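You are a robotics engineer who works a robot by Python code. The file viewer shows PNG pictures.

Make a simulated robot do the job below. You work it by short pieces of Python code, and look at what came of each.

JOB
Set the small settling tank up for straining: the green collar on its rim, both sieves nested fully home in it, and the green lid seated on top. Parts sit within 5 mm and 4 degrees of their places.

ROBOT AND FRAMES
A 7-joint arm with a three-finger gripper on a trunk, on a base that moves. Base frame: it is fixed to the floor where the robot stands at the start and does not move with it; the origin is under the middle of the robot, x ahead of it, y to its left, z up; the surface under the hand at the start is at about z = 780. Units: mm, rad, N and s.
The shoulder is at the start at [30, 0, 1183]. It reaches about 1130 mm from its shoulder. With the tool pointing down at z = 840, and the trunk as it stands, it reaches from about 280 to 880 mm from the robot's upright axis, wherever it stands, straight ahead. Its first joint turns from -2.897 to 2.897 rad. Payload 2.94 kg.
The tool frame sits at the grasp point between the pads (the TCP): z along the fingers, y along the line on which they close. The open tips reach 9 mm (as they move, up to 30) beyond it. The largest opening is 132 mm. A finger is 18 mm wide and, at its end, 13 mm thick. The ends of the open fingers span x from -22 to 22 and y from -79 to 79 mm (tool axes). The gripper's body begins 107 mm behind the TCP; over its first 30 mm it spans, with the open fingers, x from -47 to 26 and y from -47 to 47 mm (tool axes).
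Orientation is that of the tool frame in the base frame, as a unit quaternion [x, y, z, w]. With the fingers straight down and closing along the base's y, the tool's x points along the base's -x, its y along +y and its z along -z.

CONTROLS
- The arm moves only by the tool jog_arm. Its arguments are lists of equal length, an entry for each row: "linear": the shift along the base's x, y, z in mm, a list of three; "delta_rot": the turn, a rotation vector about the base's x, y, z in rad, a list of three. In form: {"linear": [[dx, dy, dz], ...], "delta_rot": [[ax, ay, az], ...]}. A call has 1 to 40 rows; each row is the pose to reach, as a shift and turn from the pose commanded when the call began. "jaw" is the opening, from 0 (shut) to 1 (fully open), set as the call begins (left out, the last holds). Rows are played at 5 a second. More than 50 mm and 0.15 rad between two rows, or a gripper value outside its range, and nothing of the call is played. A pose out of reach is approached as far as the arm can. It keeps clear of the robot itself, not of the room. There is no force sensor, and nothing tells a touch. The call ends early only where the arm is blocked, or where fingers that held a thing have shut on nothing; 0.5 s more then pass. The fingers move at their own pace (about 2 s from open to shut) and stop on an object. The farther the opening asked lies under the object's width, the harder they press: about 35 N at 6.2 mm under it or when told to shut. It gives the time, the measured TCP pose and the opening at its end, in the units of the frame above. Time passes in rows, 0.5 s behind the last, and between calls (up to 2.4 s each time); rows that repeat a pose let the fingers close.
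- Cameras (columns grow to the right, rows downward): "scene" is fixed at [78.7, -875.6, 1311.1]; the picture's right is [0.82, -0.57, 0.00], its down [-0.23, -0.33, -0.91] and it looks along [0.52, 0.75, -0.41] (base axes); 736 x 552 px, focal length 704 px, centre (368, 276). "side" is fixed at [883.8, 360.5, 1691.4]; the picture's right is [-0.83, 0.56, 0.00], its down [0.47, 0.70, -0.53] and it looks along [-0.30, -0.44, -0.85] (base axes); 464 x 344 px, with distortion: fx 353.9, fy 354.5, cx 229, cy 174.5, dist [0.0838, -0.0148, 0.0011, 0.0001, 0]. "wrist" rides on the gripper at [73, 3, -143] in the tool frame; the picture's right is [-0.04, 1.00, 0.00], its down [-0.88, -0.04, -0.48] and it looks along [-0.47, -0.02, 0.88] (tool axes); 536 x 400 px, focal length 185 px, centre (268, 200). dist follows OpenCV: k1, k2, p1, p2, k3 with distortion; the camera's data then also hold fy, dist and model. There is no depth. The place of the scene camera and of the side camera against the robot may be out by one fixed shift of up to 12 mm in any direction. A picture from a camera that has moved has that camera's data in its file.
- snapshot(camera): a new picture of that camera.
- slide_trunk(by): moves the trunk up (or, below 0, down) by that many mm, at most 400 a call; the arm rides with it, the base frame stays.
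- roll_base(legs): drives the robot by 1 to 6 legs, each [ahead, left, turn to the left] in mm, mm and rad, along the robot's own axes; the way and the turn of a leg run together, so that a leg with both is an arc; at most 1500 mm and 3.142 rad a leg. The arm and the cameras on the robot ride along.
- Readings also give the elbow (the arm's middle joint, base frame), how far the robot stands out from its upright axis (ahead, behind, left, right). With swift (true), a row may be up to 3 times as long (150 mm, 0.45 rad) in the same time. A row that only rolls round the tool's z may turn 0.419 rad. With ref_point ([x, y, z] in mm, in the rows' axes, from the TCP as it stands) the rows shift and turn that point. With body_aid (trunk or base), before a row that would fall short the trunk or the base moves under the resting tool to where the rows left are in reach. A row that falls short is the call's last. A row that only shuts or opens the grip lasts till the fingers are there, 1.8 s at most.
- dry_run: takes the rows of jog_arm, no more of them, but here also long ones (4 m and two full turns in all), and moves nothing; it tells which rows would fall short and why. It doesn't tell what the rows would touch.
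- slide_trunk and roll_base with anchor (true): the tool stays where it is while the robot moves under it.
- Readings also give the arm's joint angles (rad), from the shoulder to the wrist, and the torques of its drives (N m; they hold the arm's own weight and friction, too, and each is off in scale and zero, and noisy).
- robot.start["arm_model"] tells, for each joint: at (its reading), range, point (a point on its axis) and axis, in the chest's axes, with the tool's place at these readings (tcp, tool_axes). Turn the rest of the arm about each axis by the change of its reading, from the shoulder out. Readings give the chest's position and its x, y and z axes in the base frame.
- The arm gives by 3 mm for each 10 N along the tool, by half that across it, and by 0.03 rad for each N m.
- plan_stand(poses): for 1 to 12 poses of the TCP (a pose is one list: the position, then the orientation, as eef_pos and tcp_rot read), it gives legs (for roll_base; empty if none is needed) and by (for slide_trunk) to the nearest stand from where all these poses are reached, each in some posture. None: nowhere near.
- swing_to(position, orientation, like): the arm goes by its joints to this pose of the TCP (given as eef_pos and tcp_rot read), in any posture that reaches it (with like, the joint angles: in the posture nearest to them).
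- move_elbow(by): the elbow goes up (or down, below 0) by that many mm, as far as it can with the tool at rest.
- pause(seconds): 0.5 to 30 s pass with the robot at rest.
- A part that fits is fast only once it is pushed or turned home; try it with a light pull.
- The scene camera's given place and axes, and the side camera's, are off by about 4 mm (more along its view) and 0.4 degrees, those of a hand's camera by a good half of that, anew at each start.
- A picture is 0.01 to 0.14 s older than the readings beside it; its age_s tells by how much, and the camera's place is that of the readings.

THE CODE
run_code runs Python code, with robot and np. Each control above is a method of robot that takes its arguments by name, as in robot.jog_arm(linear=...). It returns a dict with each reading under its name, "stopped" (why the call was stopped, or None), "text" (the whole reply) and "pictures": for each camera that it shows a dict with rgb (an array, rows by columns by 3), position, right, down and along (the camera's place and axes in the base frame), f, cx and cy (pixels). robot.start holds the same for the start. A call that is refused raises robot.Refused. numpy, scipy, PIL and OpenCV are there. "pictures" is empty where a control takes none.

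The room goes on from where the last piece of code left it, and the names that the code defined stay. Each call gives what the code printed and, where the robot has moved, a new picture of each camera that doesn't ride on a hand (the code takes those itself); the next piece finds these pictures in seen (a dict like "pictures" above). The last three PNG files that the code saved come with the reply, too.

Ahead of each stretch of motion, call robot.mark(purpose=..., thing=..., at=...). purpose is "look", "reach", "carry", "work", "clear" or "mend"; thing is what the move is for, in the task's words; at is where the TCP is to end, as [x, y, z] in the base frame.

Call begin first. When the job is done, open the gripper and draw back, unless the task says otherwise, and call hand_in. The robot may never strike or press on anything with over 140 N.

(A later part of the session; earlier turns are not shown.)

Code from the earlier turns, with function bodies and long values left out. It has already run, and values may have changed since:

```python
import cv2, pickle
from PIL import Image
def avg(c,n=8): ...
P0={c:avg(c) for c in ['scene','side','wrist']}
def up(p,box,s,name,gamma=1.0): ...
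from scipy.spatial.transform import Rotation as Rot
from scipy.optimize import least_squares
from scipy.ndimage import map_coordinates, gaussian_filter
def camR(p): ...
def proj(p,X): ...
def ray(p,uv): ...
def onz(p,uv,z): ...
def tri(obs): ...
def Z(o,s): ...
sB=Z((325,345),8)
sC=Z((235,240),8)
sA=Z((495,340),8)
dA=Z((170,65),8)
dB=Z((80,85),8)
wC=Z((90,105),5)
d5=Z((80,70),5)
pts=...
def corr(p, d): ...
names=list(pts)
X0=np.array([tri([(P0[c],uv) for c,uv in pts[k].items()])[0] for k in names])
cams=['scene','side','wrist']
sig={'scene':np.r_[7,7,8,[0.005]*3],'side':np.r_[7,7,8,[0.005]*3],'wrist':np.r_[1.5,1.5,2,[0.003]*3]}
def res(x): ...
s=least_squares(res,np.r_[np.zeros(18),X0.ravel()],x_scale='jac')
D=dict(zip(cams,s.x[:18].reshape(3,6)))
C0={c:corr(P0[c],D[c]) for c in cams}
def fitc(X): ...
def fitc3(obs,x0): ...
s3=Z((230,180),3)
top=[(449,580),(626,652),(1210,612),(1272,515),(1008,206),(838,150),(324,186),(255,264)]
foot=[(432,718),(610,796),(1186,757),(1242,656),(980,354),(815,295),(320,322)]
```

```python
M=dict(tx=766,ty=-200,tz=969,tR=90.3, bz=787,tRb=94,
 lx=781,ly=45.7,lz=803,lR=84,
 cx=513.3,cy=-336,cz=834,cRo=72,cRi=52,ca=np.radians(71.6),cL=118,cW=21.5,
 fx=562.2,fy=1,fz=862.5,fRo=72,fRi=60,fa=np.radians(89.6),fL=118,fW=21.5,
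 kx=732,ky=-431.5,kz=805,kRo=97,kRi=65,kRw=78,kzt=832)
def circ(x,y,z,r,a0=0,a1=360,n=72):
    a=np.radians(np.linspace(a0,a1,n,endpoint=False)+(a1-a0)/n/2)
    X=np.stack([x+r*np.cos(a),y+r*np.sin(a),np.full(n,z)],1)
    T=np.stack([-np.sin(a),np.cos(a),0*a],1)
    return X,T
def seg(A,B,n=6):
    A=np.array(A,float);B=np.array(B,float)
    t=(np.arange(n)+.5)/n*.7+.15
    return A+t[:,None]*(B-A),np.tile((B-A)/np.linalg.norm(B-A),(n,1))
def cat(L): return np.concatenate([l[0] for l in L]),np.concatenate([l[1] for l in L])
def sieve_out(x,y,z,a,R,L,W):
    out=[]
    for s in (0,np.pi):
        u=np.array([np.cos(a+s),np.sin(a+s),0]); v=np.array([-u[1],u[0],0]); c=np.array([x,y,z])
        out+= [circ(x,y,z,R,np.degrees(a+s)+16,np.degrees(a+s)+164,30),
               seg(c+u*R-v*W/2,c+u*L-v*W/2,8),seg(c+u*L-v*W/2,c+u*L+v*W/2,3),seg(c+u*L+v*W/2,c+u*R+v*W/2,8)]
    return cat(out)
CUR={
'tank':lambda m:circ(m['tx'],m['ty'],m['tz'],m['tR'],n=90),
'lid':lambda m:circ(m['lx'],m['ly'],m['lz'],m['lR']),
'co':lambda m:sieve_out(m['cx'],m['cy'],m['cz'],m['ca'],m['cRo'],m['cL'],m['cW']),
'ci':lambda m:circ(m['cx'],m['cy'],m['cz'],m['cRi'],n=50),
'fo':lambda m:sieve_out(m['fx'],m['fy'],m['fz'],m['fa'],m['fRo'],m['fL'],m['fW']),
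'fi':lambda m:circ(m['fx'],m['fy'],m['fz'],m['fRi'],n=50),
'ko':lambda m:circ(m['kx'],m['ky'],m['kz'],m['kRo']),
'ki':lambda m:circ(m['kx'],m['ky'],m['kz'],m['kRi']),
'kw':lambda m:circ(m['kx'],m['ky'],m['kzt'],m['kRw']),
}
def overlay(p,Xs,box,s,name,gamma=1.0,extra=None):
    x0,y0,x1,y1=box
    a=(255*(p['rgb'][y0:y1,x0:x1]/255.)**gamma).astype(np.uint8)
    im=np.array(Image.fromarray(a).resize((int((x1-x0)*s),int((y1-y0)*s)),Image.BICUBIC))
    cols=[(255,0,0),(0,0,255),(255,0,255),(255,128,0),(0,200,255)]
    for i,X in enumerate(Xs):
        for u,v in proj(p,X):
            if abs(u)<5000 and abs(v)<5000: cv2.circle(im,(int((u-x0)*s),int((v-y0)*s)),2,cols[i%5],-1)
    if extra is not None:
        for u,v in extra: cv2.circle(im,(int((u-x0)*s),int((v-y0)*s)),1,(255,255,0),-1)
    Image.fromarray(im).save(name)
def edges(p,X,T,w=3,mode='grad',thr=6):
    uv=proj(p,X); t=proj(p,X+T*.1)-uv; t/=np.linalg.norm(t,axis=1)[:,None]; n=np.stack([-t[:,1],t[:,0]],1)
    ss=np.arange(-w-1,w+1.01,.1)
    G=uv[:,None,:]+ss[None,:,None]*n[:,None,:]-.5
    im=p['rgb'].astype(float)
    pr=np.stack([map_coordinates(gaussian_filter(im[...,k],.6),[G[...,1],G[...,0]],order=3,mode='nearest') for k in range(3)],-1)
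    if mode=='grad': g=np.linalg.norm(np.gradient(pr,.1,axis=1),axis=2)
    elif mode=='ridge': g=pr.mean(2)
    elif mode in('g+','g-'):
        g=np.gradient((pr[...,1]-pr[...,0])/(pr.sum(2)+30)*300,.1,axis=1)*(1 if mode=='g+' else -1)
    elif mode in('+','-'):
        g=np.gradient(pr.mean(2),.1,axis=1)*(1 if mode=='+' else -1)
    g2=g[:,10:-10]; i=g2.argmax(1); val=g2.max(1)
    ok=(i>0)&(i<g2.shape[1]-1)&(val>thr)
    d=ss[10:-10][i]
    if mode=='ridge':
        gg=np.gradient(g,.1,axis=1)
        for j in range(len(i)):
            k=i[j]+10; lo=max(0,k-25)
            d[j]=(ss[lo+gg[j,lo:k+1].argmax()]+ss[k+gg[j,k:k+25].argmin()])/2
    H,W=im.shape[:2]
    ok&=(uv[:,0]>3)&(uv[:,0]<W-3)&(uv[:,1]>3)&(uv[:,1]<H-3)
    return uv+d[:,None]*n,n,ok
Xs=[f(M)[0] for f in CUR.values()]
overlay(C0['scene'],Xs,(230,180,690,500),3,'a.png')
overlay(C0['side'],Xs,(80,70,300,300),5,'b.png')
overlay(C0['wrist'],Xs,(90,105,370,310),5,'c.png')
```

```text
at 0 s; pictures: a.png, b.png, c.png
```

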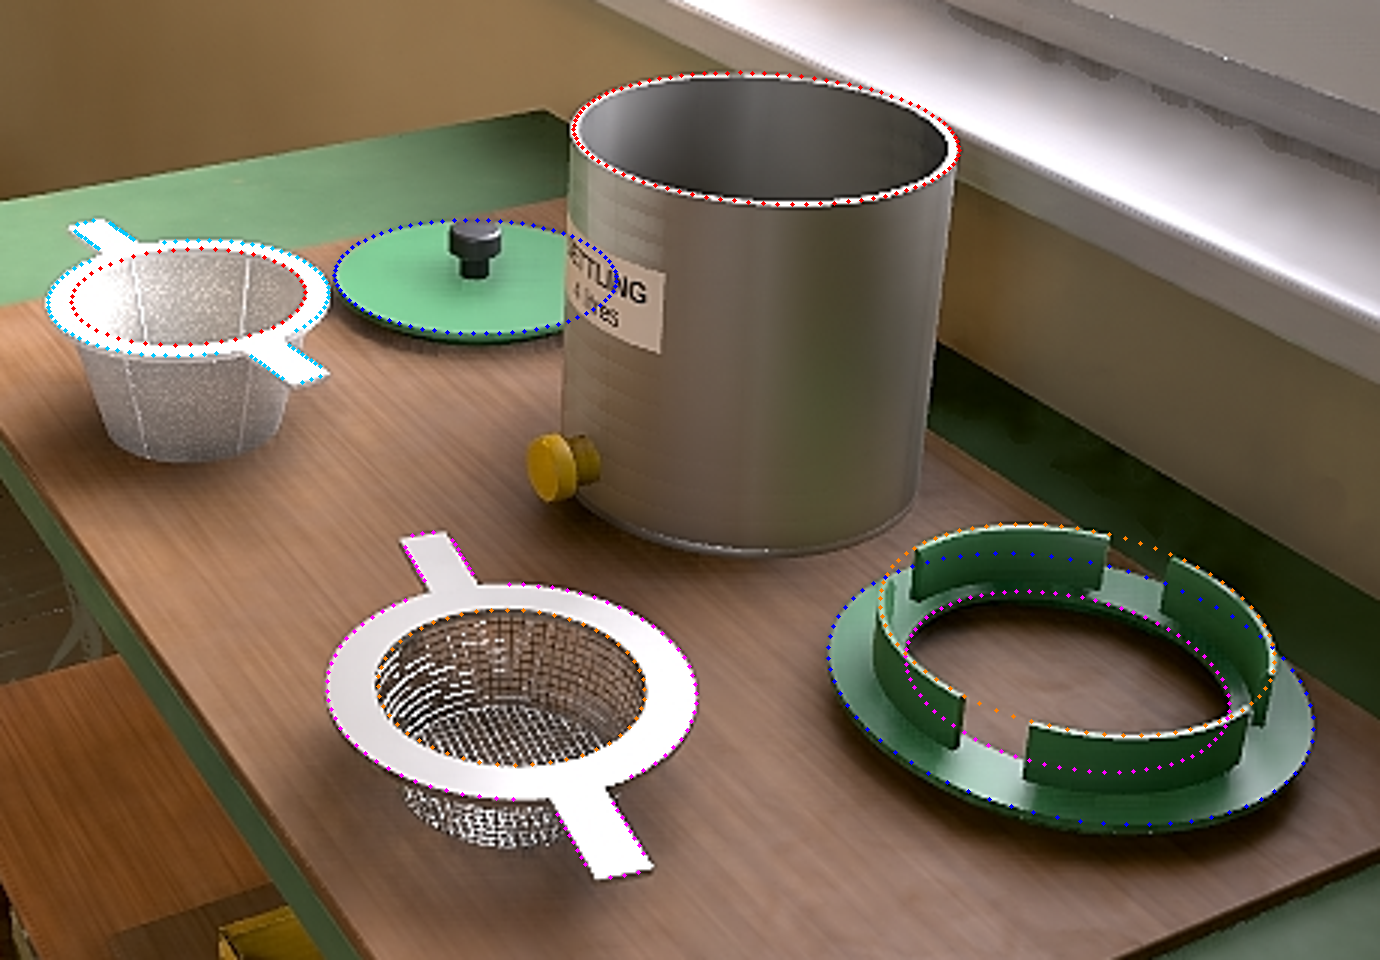

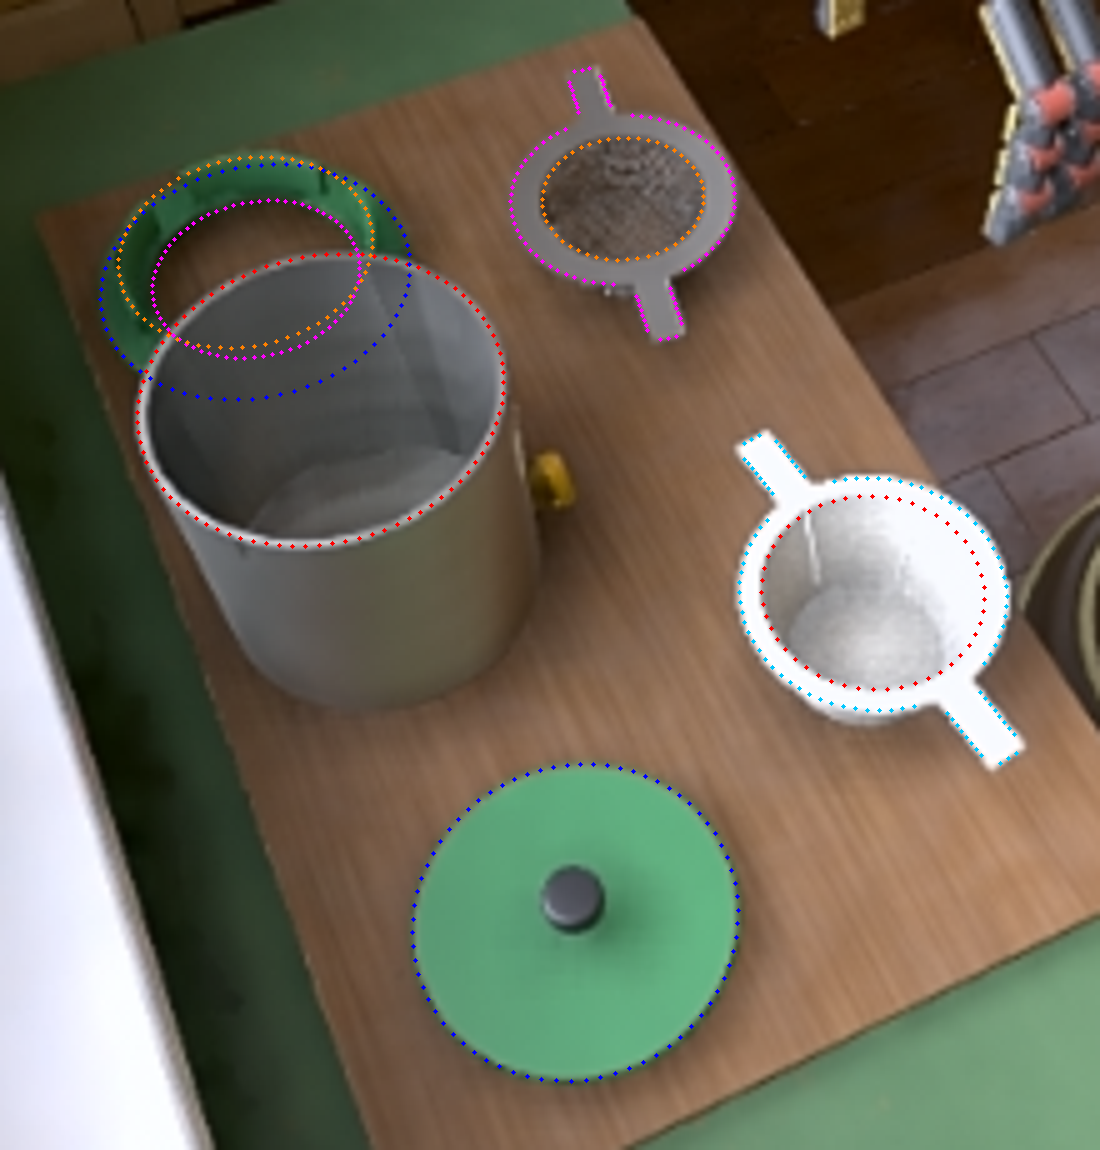

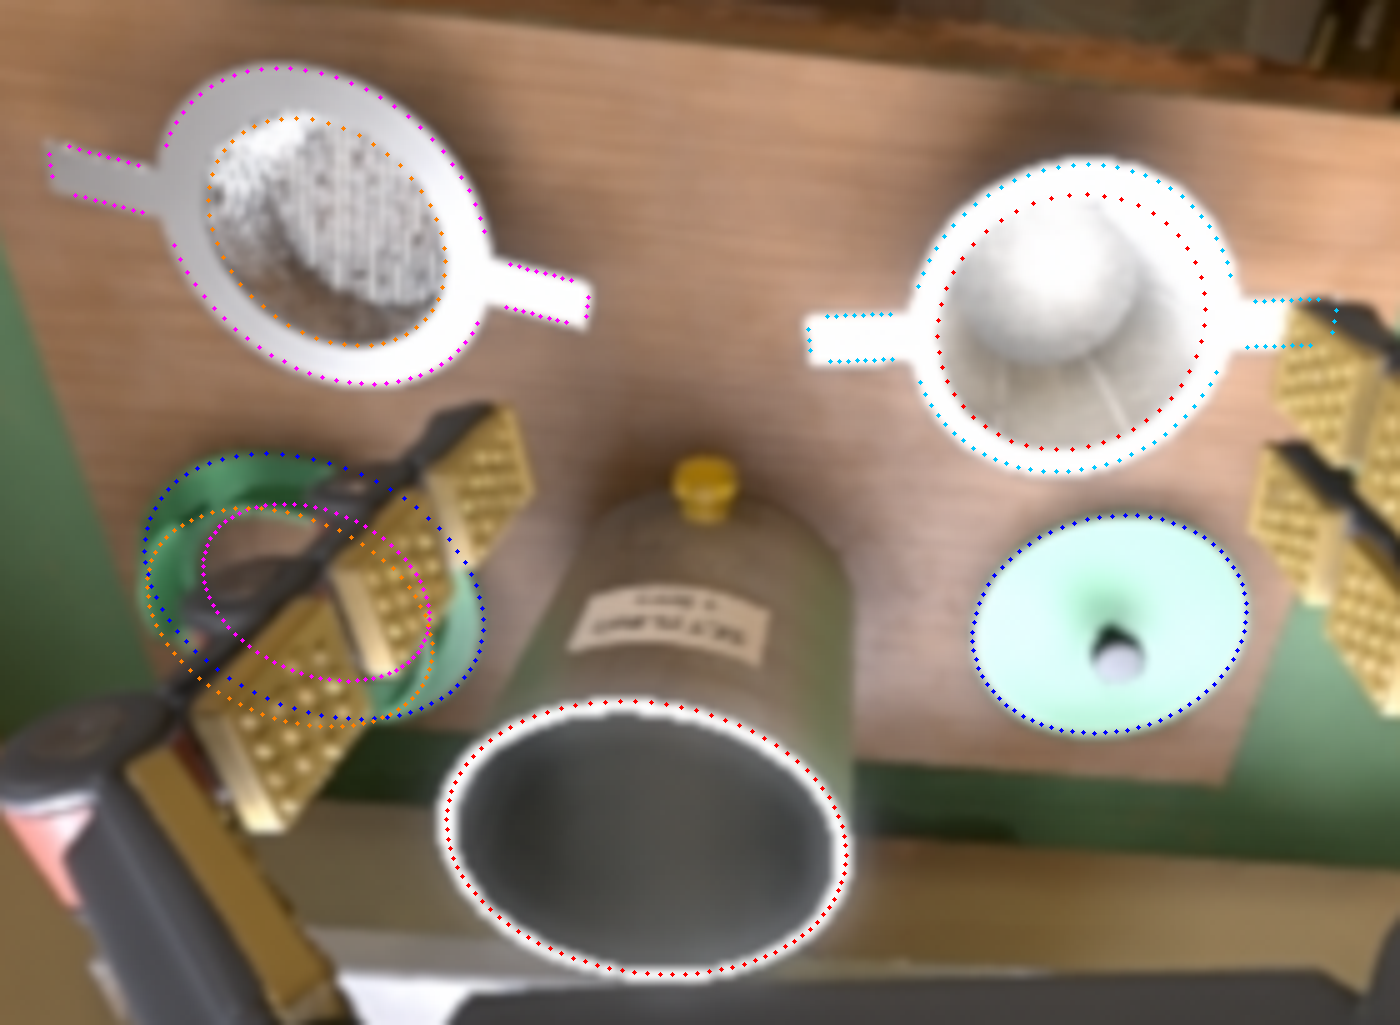

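```python
def angmask(n,ranges):
    a=(np.arange(n)+.5)*360/n; m=np.zeros(n,bool)
    for lo,hi in ranges: m|=((a-lo)%360)<((hi-lo)%360)
    return m
# observation: (cam name, picture, curve, mode, mask)
OBS=[]
for c in cams:
    OBS+=[(c,P0[c],'tank','ridge',None),(c,P0[c],'co','grad',None),(c,P0[c],'fo','grad',None)]
OBS+=[('scene',P0['scene'],'ci','grad',None),('side',P0['side'],'ci','grad',None),
 ('side',P0['side'],'lid','grad',None),('wrist',P0['wrist'],'lid','grad',None),('scene',P0['scene'],'lid','grad',angmask(72,[(20,45),(70,150)])),
 ('scene',P0['scene'],'ko','grad',angmask(72,[(100,190),(275,340),(12,22)])),
 ('scene',P0['scene'],'kw','ridge',angmask(72,[(32,92),(140,183),(210,272),(302,4)])),
 ('side',P0['side'],'ko','grad',angmask(72,[(320,25),(180,215)])),
 ('side',P0['side'],'ki','grad',angmask(72,[(320,15),(180,200)])),
]
def joint(OBS,M,D,free,w=2.5,its=3,verbose=True,freecams=None,extra=None):
    M=dict(M); D={c:D[c].copy() for c in D}
    fc=cams if freecams is None else freecams
    for it in range(its):
        E=[]
        for c,p,cu,mode,mask in OBS:
            X,T=CUR[cu](M); e,n,ok=edges(corr(p,D[c]),X,T,w=w if it==0 else min(w,1.8),mode=mode)
            if mask is not None: ok&=mask(proj(corr(p,D[c]),X)) if callable(mask) else mask
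            E.append((e,n,ok))
        def unpack(x):
            m=dict(M); m.update(zip(free,x[:len(free)])); d=dict(D)
            for i,c in enumerate(fc): d[c]=x[len(free)+6*i:len(free)+6*i+6]
            return m,d,x[len(free)+6*len(fc):]
        def f(x,split=False):
            m,d,b=unpack(x); r=[]
            for (c,p,cu,mode,mask),(e,n,ok),bi in zip(OBS,E,b):
                X,T=CUR[cu](m); q=(((proj(corr(p,d[c]),X)-e)*n).sum(1)+bi)[ok]
                r.append(q if split else np.sign(q)*np.sqrt(np.log1p((q/.4)**2))*.7)
            if split: return r
            return np.concatenate(r+[d[c]/sig[c] for c in fc]+[b/.3]+([extra(m,d)] if extra else []))
        x0=np.concatenate([[M[k] for k in free]]+[D[c] for c in fc]+[np.zeros(len(OBS))])
        s=least_squares(f,x0,x_scale='jac'); M,D,b=unpack(s.x)
    if verbose:
        cov=np.linalg.pinv(s.jac.T@s.jac); sd=np.sqrt(np.diag(cov))
        for o,r,bi in zip(OBS,f(s.x,True),b): print(o[0],o[2],len(r),'med %.2f bias %.2f'%(np.median(abs(r)) if len(r) else 0,bi))
        print({k:(round(float(M[k]),3),round(float(e),2)) for k,e in zip(free,sd)})
        for c in fc: print(c,D[c][:3],np.degrees(D[c][3:]))
    return M,D
free=[k for k in M if k not in('bz','tRb','fRi')]
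M1,D1=joint(OBS,M,D,free)
C0={c:corr(P0[c],D1[c]) for c in cams}
for c in cams: print(c,C0[c]['position']-P0[c]['position'])
```

```text
scene tank 83 med 0.06 bias -0.04
scene co 98 med 0.13 bias -0.15
scene fo 97 med 0.14 bias -0.04
side tank 90 med 0.06 bias -0.01
side co 96 med 0.16 bias 0.16
side fo 97 med 0.14 bias 0.05
wrist tank 90 med 0.07 bias -0.06
wrist co 98 med 0.07 bias 0.28
wrist fo 95 med 0.18 bias 0.20
scene ci 49 med 0.11 bias -0.02
side ci 50 med 0.14 bias 0.05
side lid 72 med 0.10 bias -0.00
wrist lid 72 med 0.08 bias 0.12
scene lid 21 med 0.08 bias 0.02
scene ko 33 med 0.10 bias 0.01
scene kw 46 med 0.06 bias -0.01
side ko 18 med 0.12 bias 0.09
side ki 15 med 0.10 bias -0.02
{'tx': (764.331, 2.87), 'ty': (-199.608, 1.9), 'tz': (970.738, 2.8), 'tR': (88.945, 0.68), 'lx': (779.787, 3.02), 'ly': (45.799, 2.09), 'lz': (804.66, 3.76), 'lR': (83.139, 0.76), 'cx': (512.398, 1.92), 'cy': (-335.507, 2.36), 'cz': (835.127, 3.53), 'cRo': (72.721, 0.58), 'cRi': (53.046, 0.53), 'ca': (1.254, 0.0), 'cL': (117.797, 0.93), 'cW': (21.693, 0.6), 'fx': (561.09, 1.97), 'fy': (1.138, 1.8), 'fz': (864.318, 3.38), 'fRo': (73.366, 0.62), 'fa': (1.567, 0.0), 'fL': (118.473, 1.0), 'fW': (23.081, 0.79), 'kx': (731.215, 2.85), 'ky': (-432.026, 2.92), 'kz': (806.684, 3.73), 'kRo': (97.102, 0.76), 'kRi': (65.275, 1.22), 'kRw': (77.739, 0.7), 'kzt': (832.661, 3.58)}
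scene [ 2.66 -4.43 -3.52] [-0.18  0.34 -0.1 ]
side [-2.5  -7.57 -0.92] [-0.23  0.02 -0.06]
wrist [ 0.39 -0.25  0.67] [ 0.08  0.1  -0.04]
scene [ 1.37 -2.68  5.48]
side [-1.24 -6.31  4.79]
wrist [ 0.12  0.38 -0.7 ]
at 0 s; pictures: none, as the robot has not moved
```

```python
from scipy.interpolate import PchipInterpolator
R0=Rot.from_quat([0,1,0,0])
def RY(yaw): return Rot.from_euler('z',yaw,degrees=True)*R0
cmd={'p':np.array(robot.start['eef_pos'],float),'R':Rot.from_quat(robot.start['tcp_rot'])}
def rows(way,v=42,w=0.125,start=None,nmin=3):
    st=start or cmd
    Pp=[np.zeros(6)]+[np.r_[np.array(p,float)-st['p'],(R*st['R'].inv()).as_rotvec()] for p,R in way]
    Pp=np.array(Pp)
    def L(A): 
        d=np.diff(A,axis=0); return np.r_[0,np.cumsum(np.maximum(np.maximum(np.linalg.norm(d[:,:3],axis=1)/v,np.linalg.norm(d[:,3:],axis=1)/w),1e-9))]
    t=L(Pp); F=PchipInterpolator(t,Pp); tt=np.linspace(0,t[-1],600); A=F(tt); s=L(A)
    n=max(nmin,int(np.ceil(s[-1]+2.5)))
    k=np.arange(n)+.5; vel=np.minimum(1,np.minimum(k/2,(n-k)/3)); u=np.cumsum(vel)/vel.sum()*s[-1]
    B=F(np.interp(u,s,tt))
    return dict(linear=B[:,:3].tolist(),delta_rot=B[:,3:].tolist())
LOG=[]
def show(r):
    Rm=Rot.from_quat(r['tcp_rot'])
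    print('t',r['t'],'stopped',r['stopped'],'pos',r['eef_pos'],'err',np.array(r['eef_pos'])-cmd['p'],'roterr deg',np.degrees((Rm*cmd['R'].inv()).as_rotvec()),'gap',r['finger_gap'])
    print(' q',r['joint angles'],'tau',r['joint torques'],'chest',r['chest position'],r['robot x, y, heading'])
def go(way,jaw=None,hold=0,**k):
    global last
    a=rows(way,**k)
    for _ in range(hold): a['linear'].append(a['linear'][-1]); a['delta_rot'].append(a['delta_rot'][-1])
    if jaw is not None: a['jaw']=jaw
    r=robot.jog_arm(**a); cmd['p']=np.array(way[-1][0],float); cmd['R']=way[-1][1]
    last=r; LOG.append(r); show(r)
    if r['stopped']: print(r['text'])
    return r
def pol(c,r,a): return np.array([c[0]+r*np.cos(np.radians(a)),c[1]+r*np.sin(np.radians(a))])
M,D=M1,D1
g=pol((M['kx'],M['ky']),77.7,152); print(g)
way=[((600,-300,1050),RY(42)),((*g,905),RY(62))]
a=rows(way); print(len(a['linear'])); print(robot.dry_run(**a)['text'])
def dr(poses):
    print(robot.dry_run(linear=[(np.array(p)-cmd['p']).tolist() for p,R in poses],delta_rot=[(R*cmd['R'].inv()).as_rotvec().tolist() for p,R in poses])['text'])
T=(M['tx'],M['ty'])
dr([((*g,905),RY(62)),((*g,838),RY(62)),((*g,1050),RY(62)),((*pol(T,78,152),1010),RY(62)),((561,105,1000),RY(90)),((561,105,885),RY(90)),((*pol(T,104,107),1120),RY(107)),((*pol(T,104,107),1000),RY(107)),((480,-434,1000),RY(72)),((480,-434,855),RY(72)),((*pol(T,104,197),1090),RY(17)),((780,46,1000),RY(17)),((780,46,840),RY(17)),((*T,1080),RY(17))])
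# window sill
print(tri([(C0['scene'],np.array([321,119.])),(C0['wrist'],np.array([531,320.]))]))
```

```text
[ 662.61 -395.55]
14
every row is in reach
every row is in reach
(array([1063.1 ,  728.47,  927.78]), [array([-0.3,  0.3]), array([0.12, 0.4 ])])
at 0 s; pictures: scene, side
```

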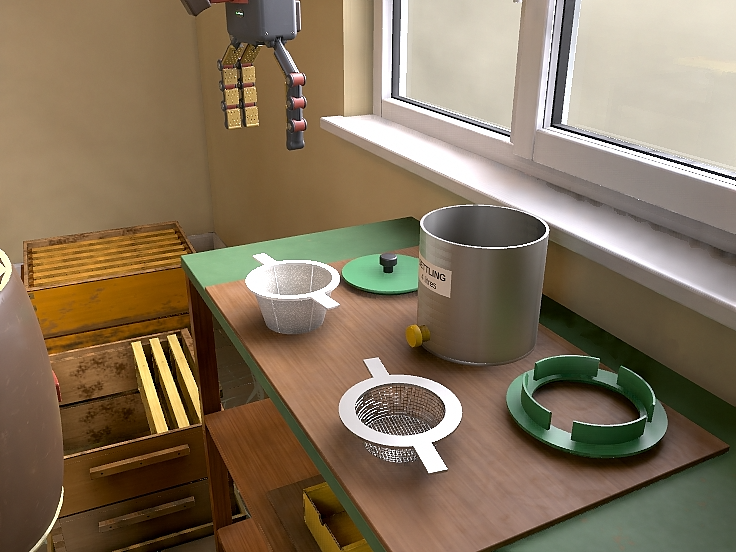

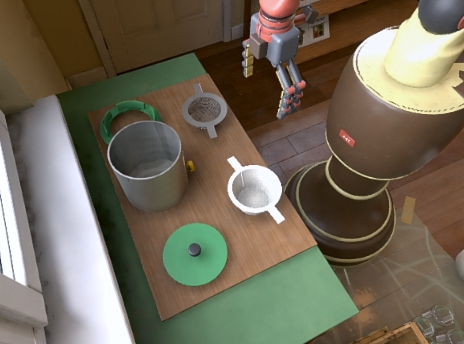

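```python
robot.mark(purpose='reach',thing='green collar',at=[float(g[0]),float(g[1]),840.])
r=go([((600,-300,1050),RY(42)),((*g,905),RY(62))],jaw=0.25)
def snaps(n=4): return {c:avg(c,n) for c in cams}
P1=snaps(); R1=r
C1={c:corr(P1[c],D[c]) for c in cams}
Xs=[f(M)[0] for f in CUR.values()]
def tool(r,X):
    return np.array(r['eef_pos'])+Rot.from_quat(r['tcp_rot']).apply(np.atleast_2d(X))
def pads(r,zs=(0,10,20,30)):
    h=r['finger_gap']/2
    return tool(r,[(x,-h,z) for x in(-9,9) for z in zs]+[(x,h,z) for x in(-22,-4,4,22) for z in zs])
overlay(C1['wrist'],Xs+[pads(r)],(0,0,536,400),2.6,'a.png')
overlay(C1['scene'],[pads(r)],(460,240,600,400),7,'b.png',0.8)
```

```text
t 4.0 stopped None pos [665.0, -393.4, 905.3] err [2.39 2.15 0.3 ] roterr deg [ 0.12 -0.2  -0.41] gap 33.1
 q [0.543, 0.827, 0.298, 1.093, -0.005, 0.915, -1.616] tau [-1.29, -36.8, -25.64, -10.01, -0.01, 0.02, 0.15] chest [2.6, -11.3, 1183.9] [1.0, 1.4, -0.001]
at 4 s; pictures: scene, side, a.png, b.png
```

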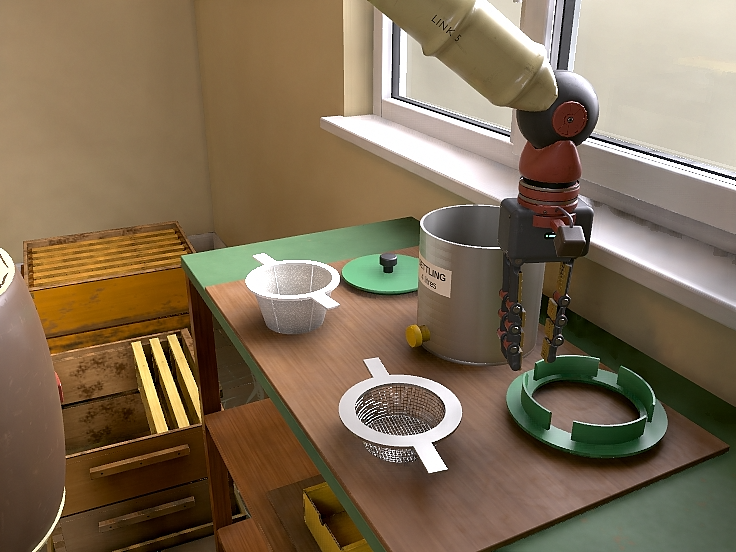

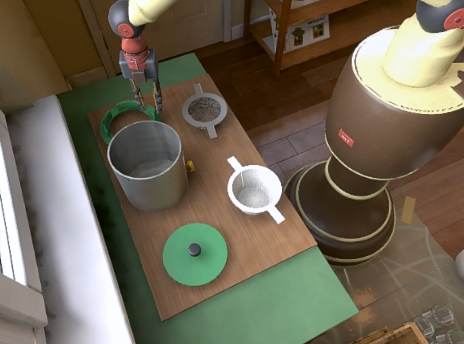

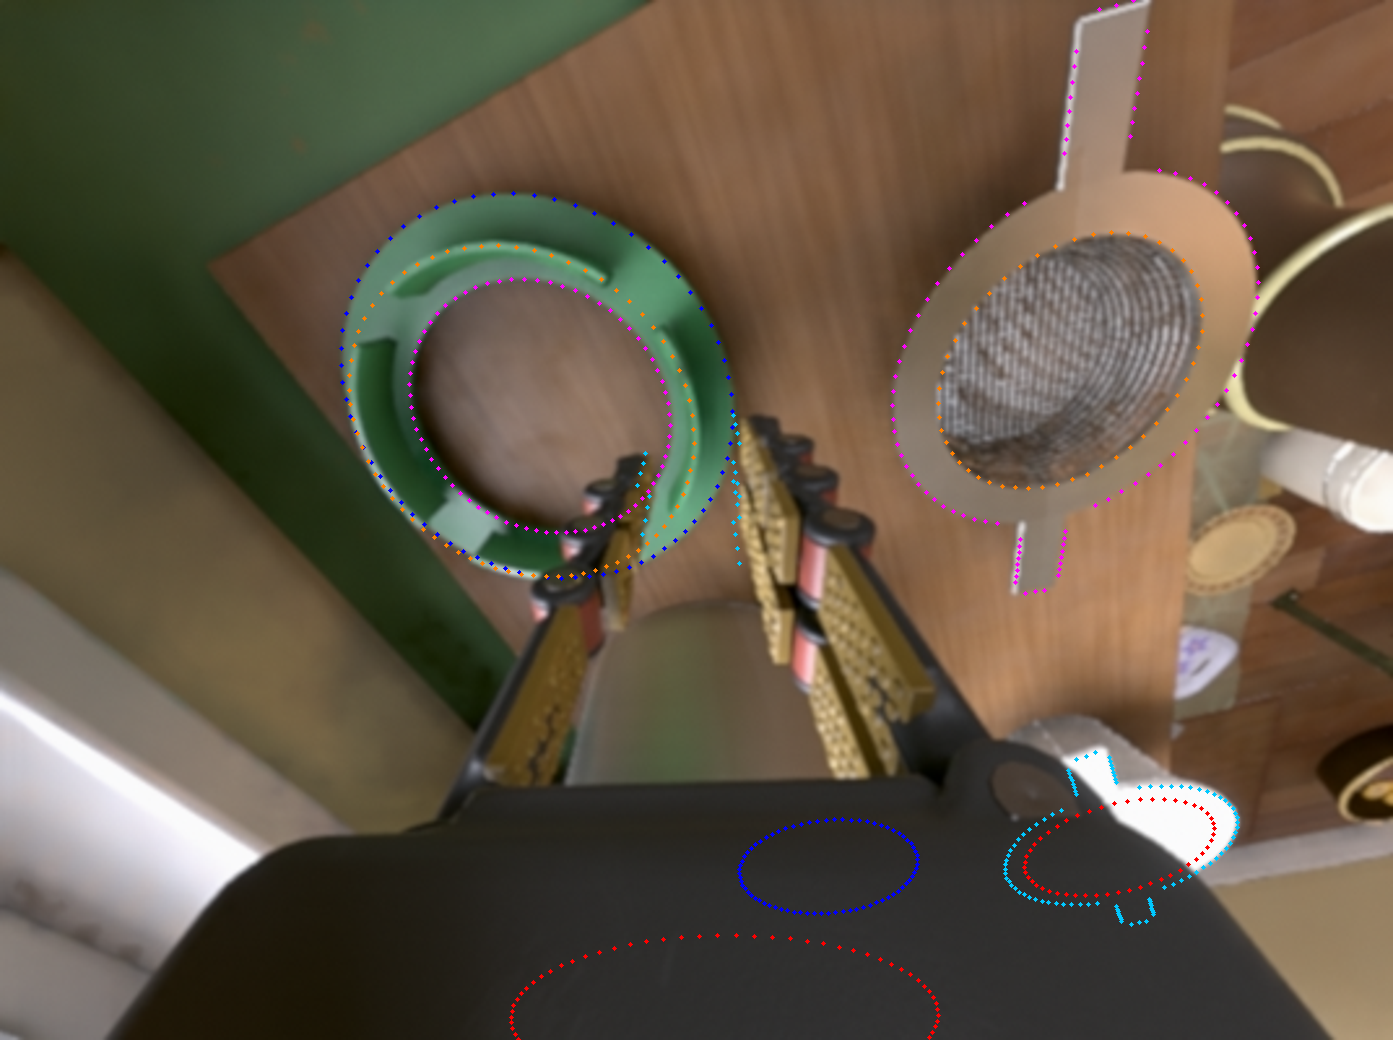

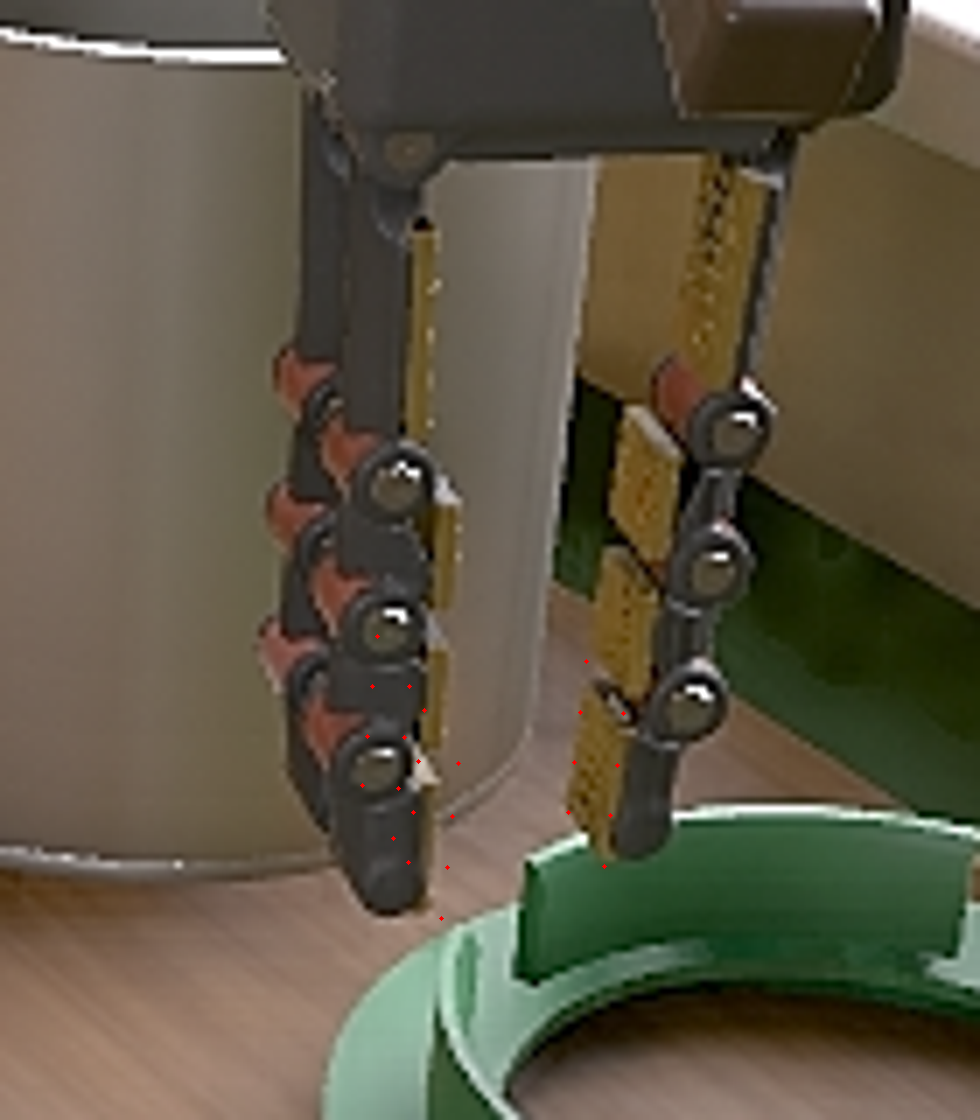

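```python
def nofing(uv):
    return ~(((uv[:,1]>170)&(uv[:,0]>200)&(uv[:,0]<254))|((uv[:,1]>155)&(uv[:,0]>280)&(uv[:,0]<335)))
OBS2=OBS+[('wrist',P1['wrist'],'ko','grad',lambda uv:nofing(uv)&angmask(72,[(110,300)])),
 ('wrist',P1['wrist'],'ki','grad',lambda uv:nofing(uv)&angmask(72,[(150,270)])),
 ('wrist',P1['wrist'],'kw','ridge',angmask(72,[(140,183),(210,272)])),
 ('wrist',P1['wrist'],'co','grad',lambda uv:(uv[:,1]>75)&(uv[:,0]<460)&(uv[:,1]<200)),
 ('wrist',P1['wrist'],'fo','grad',lambda uv:((uv[:,0]>435)&(uv[:,1]<330))|(uv[:,1]<300))]
M2,D2=joint(OBS2,M,D,free)
C1={c:corr(P1[c],D2[c]) for c in cams}
Xs=[f(M2)[0] for f in CUR.values()]
overlay(C1['wrist'],Xs+[pads(R1,(0,29))],(120,60,330,250),6,'a.png')
overlay(C1['scene'],[pads(R1,(0,29))],(490,300,580,380),12,'b.png',0.8)
overlay(C1['side'],[pads(R1,(0,29))],(115,65,180,130),14,'c.png',0.8)
```

```text
scene tank 83 med 0.06 bias -0.04
scene co 98 med 0.07 bias -0.14
scene fo 97 med 0.13 bias -0.09
side tank 90 med 0.06 bias -0.01
side co 96 med 0.16 bias 0.16
side fo 97 med 0.10 bias 0.00
wrist tank 90 med 0.08 bias -0.10
wrist co 98 med 0.05 bias 0.28
wrist fo 95 med 0.15 bias 0.16
scene ci 49 med 0.11 bias -0.00
side ci 50 med 0.15 bias 0.06
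side lid 72 med 0.09 bias -0.01
wrist lid 72 med 0.06 bias 0.13
scene lid 21 med 0.10 bias -0.01
scene ko 33 med 0.10 bias -0.10
scene kw 46 med 0.07 bias -0.03
side ko 19 med 0.06 bias 0.06
side ki 15 med 0.21 bias -0.10
wrist ko 34 med 0.08 bias 0.12
wrist ki 24 med 0.10 bias 0.00
wrist kw 20 med 0.10 bias 0.03
wrist co 34 med 0.06 bias -0.05
wrist fo 33 med 0.10 bias 0.29
{'tx': (763.448, 0.48), 'ty': (-199.619, 0.51), 'tz': (969.904, 1.83), 'tR': (89.15, 0.37), 'lx': (779.065, 0.6), 'ly': (46.516, 0.52), 'lz': (803.491, 2.03), 'lR': (83.366, 0.54), 'cx': (510.936, 0.87), 'cy': (-335.679, 0.91), 'cz': (833.897, 1.82), 'cRo': (72.887, 0.28), 'cRi': (53.137, 0.41), 'ca': (1.253, 0.0), 'cL': (118.074, 0.48), 'cW': (21.747, 0.5), 'fx': (559.846, 0.79), 'fy': (1.698, 0.68), 'fz': (863.189, 1.86), 'fRo': (73.762, 0.36), 'fa': (1.567, 0.0), 'fL': (119.141, 0.63), 'fW': (23.258, 0.69), 'kx': (730.005, 0.76), 'ky': (-432.629, 0.84), 'kz': (805.584, 1.89), 'kRo': (97.479, 0.37), 'kRi': (65.878, 0.42), 'kRw': (77.949, 0.35), 'kzt': (831.592, 1.88)}
scene [ 1.3  -3.27 -5.98] [-0.18  0.35 -0.09]
side [-1.32 -7.46 -2.2 ] [-0.25  0.02 -0.03]
wrist [ 0.12 -1.18 -0.18] [ 0.15  0.17 -0.  ]
at 4 s; pictures: a.png, b.png, c.png
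```

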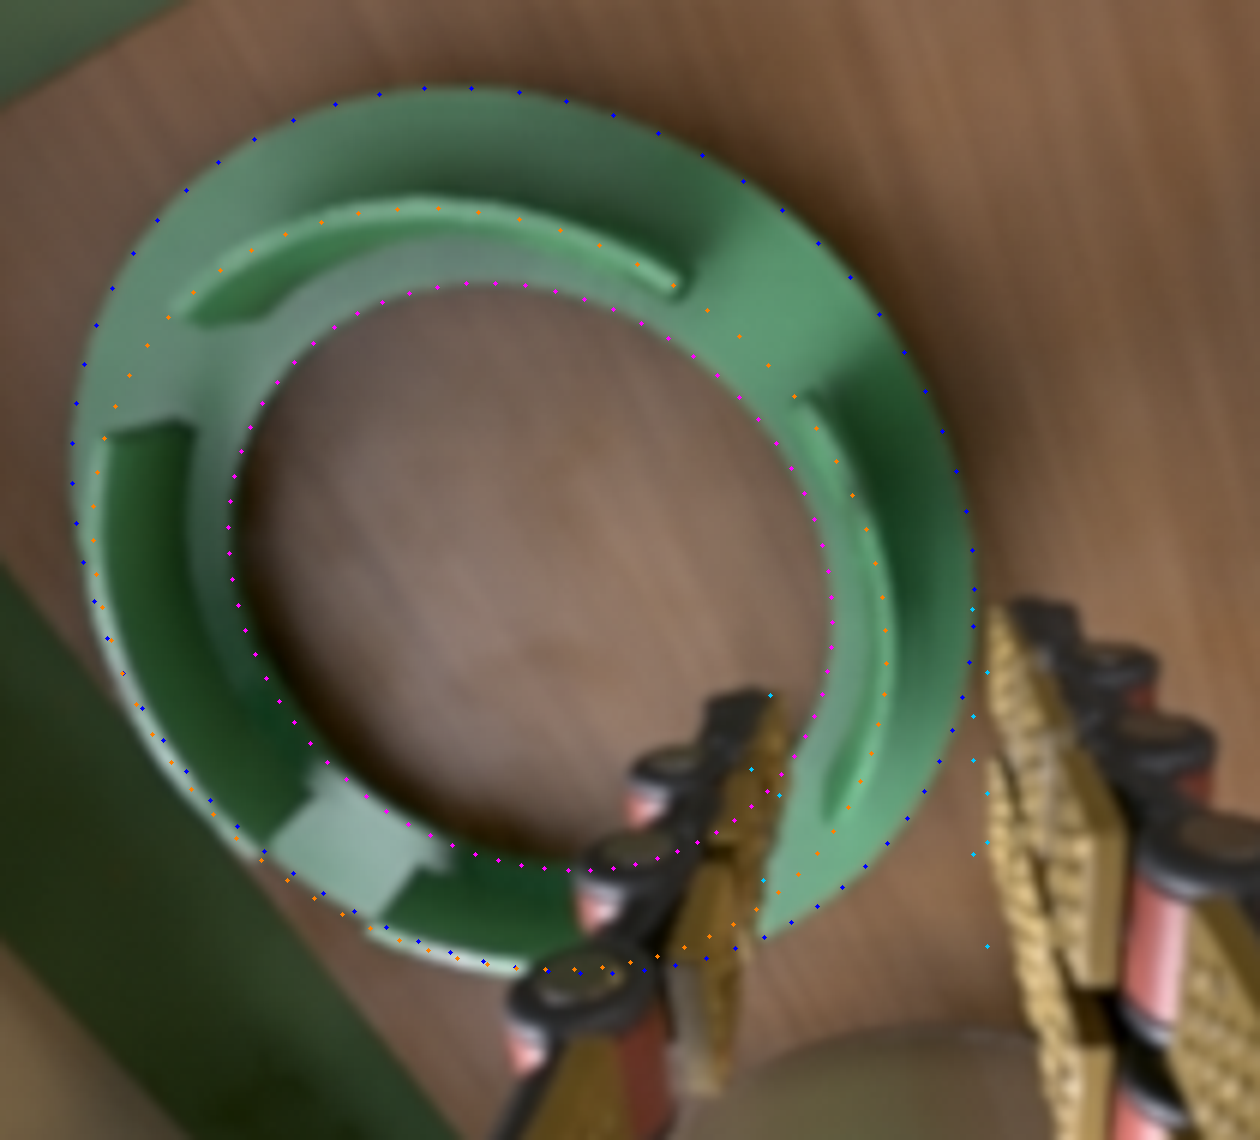

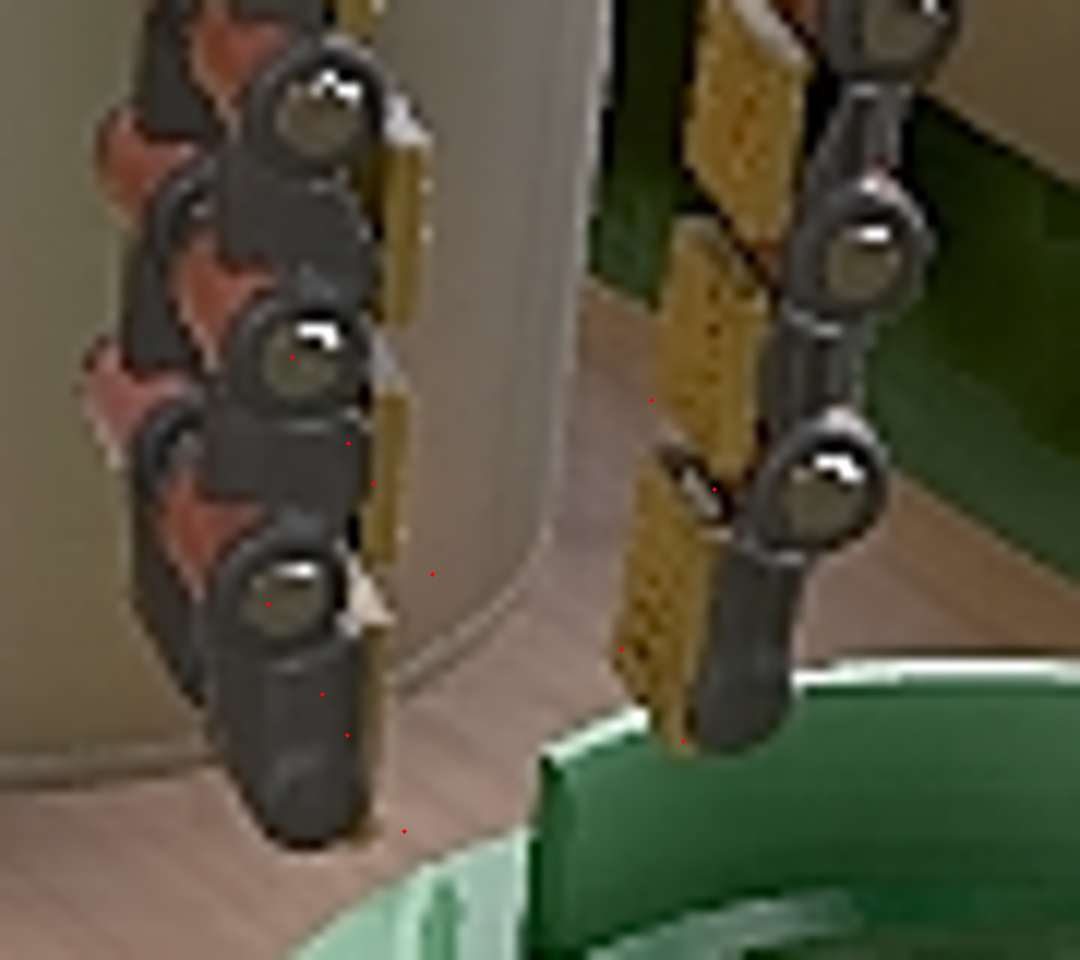

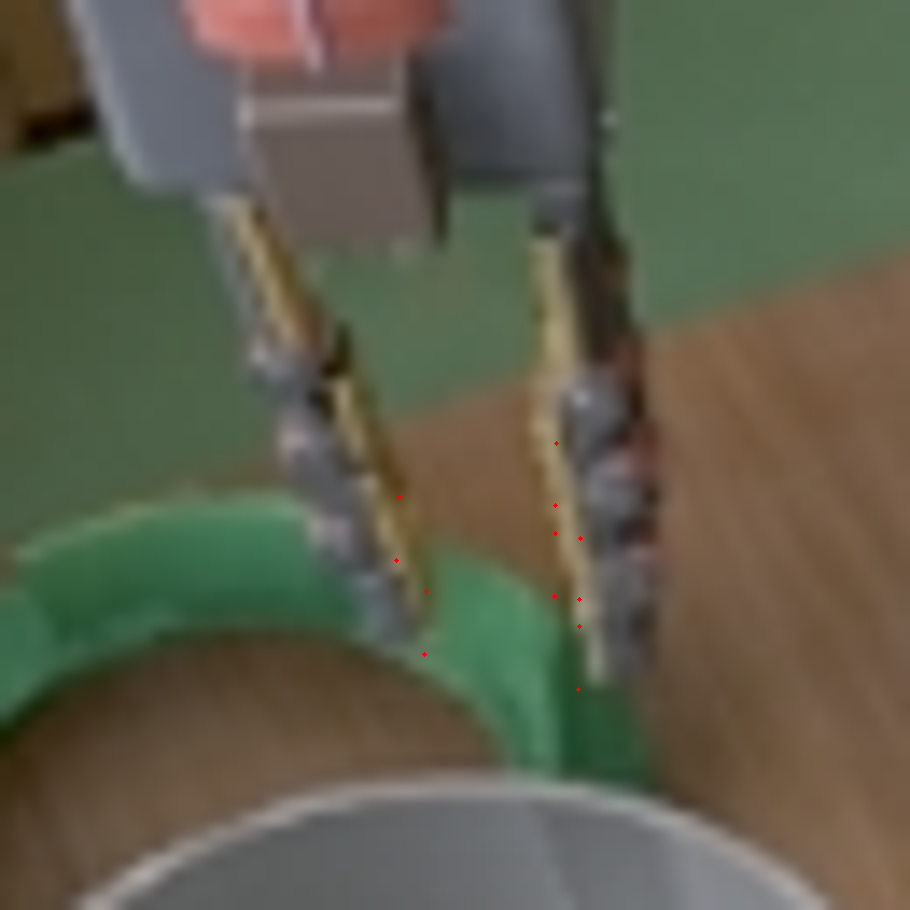

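```python
M,D=M2,D2
wz=Z((120,60),6)
X=onz(C1['wrist'],[wz(*q) for q in [(800,400),(683,288),(178,305),(106,438),(258,858),(368,930)]],M['kzt'])
print(np.degrees(np.arctan2(X[:,1]-M['ky'],X[:,0]-M['kx']))%360, np.hypot(X[:,1]-M['ky'],X[:,0]-M['kx']))
def sync(r=None):
    r=r or last
    cmd['p']=np.array(r['eef_pos'],float); cmd['R']=Rot.from_quat(r['tcp_rot'])
sync()
g=pol((M['kx'],M['ky']),76,152)
r=go([((*g,839.5),RY(62))],v=25)
```

```text
[186.69 206.36 275.25 297.29   6.85  27.26] [78.42 78.48 78.19 77.73 78.13 78.67]
t 5.6 stopped None pos [661.2, -397.0, 838.9] err [-1.7  -0.05 -0.6 ] roterr deg [-0.37  0.18  0.1 ] gap 33.1
 q [0.548, 0.915, 0.325, 1.054, -0.017, 0.841, -1.621] tau [-1.59, -38.55, -23.84, -8.93, -0.02, -0.16, 0.13] chest [2.8, -11.4, 1183.9] [1.0, 1.4, -0.001]
at 6 s; pictures: scene, side
```

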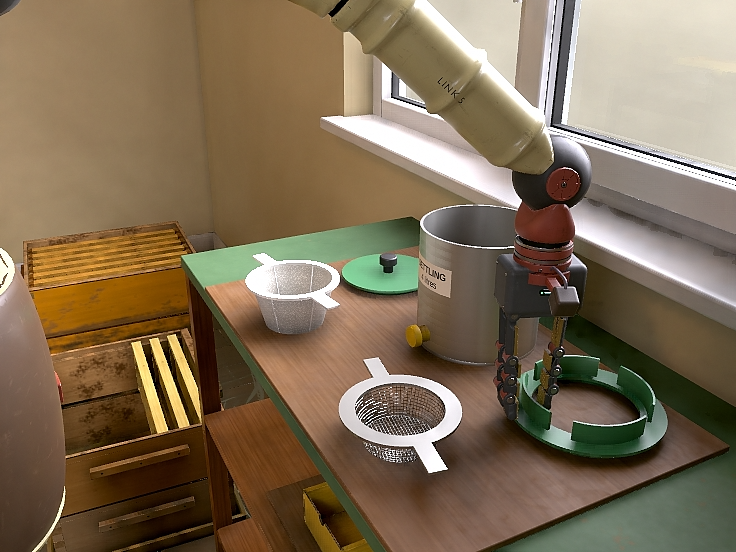

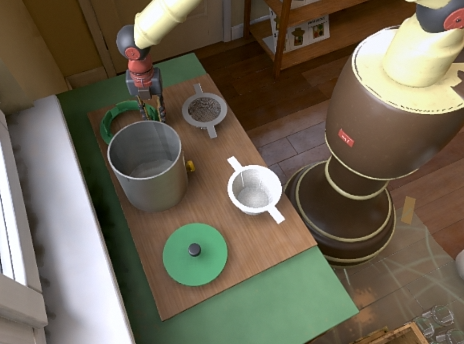

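```python
P2=snaps(); R2=r
C2={c:corr(P2[c],D[c]) for c in cams}
Xs=[f(M)[0] for f in CUR.values()]
overlay(C2['wrist'],Xs,(60,40,330,290),5,'a.png',0.8)
overlay(C2['scene'],[pads(R2,(0,29))],(490,360,580,440),12,'b.png',0.7)
overlay(C2['wrist'],Xs,(350,0,536,290),4,'c.png',0.8)
```

```text
at 6 s; pictures: a.png, b.png, c.png
```

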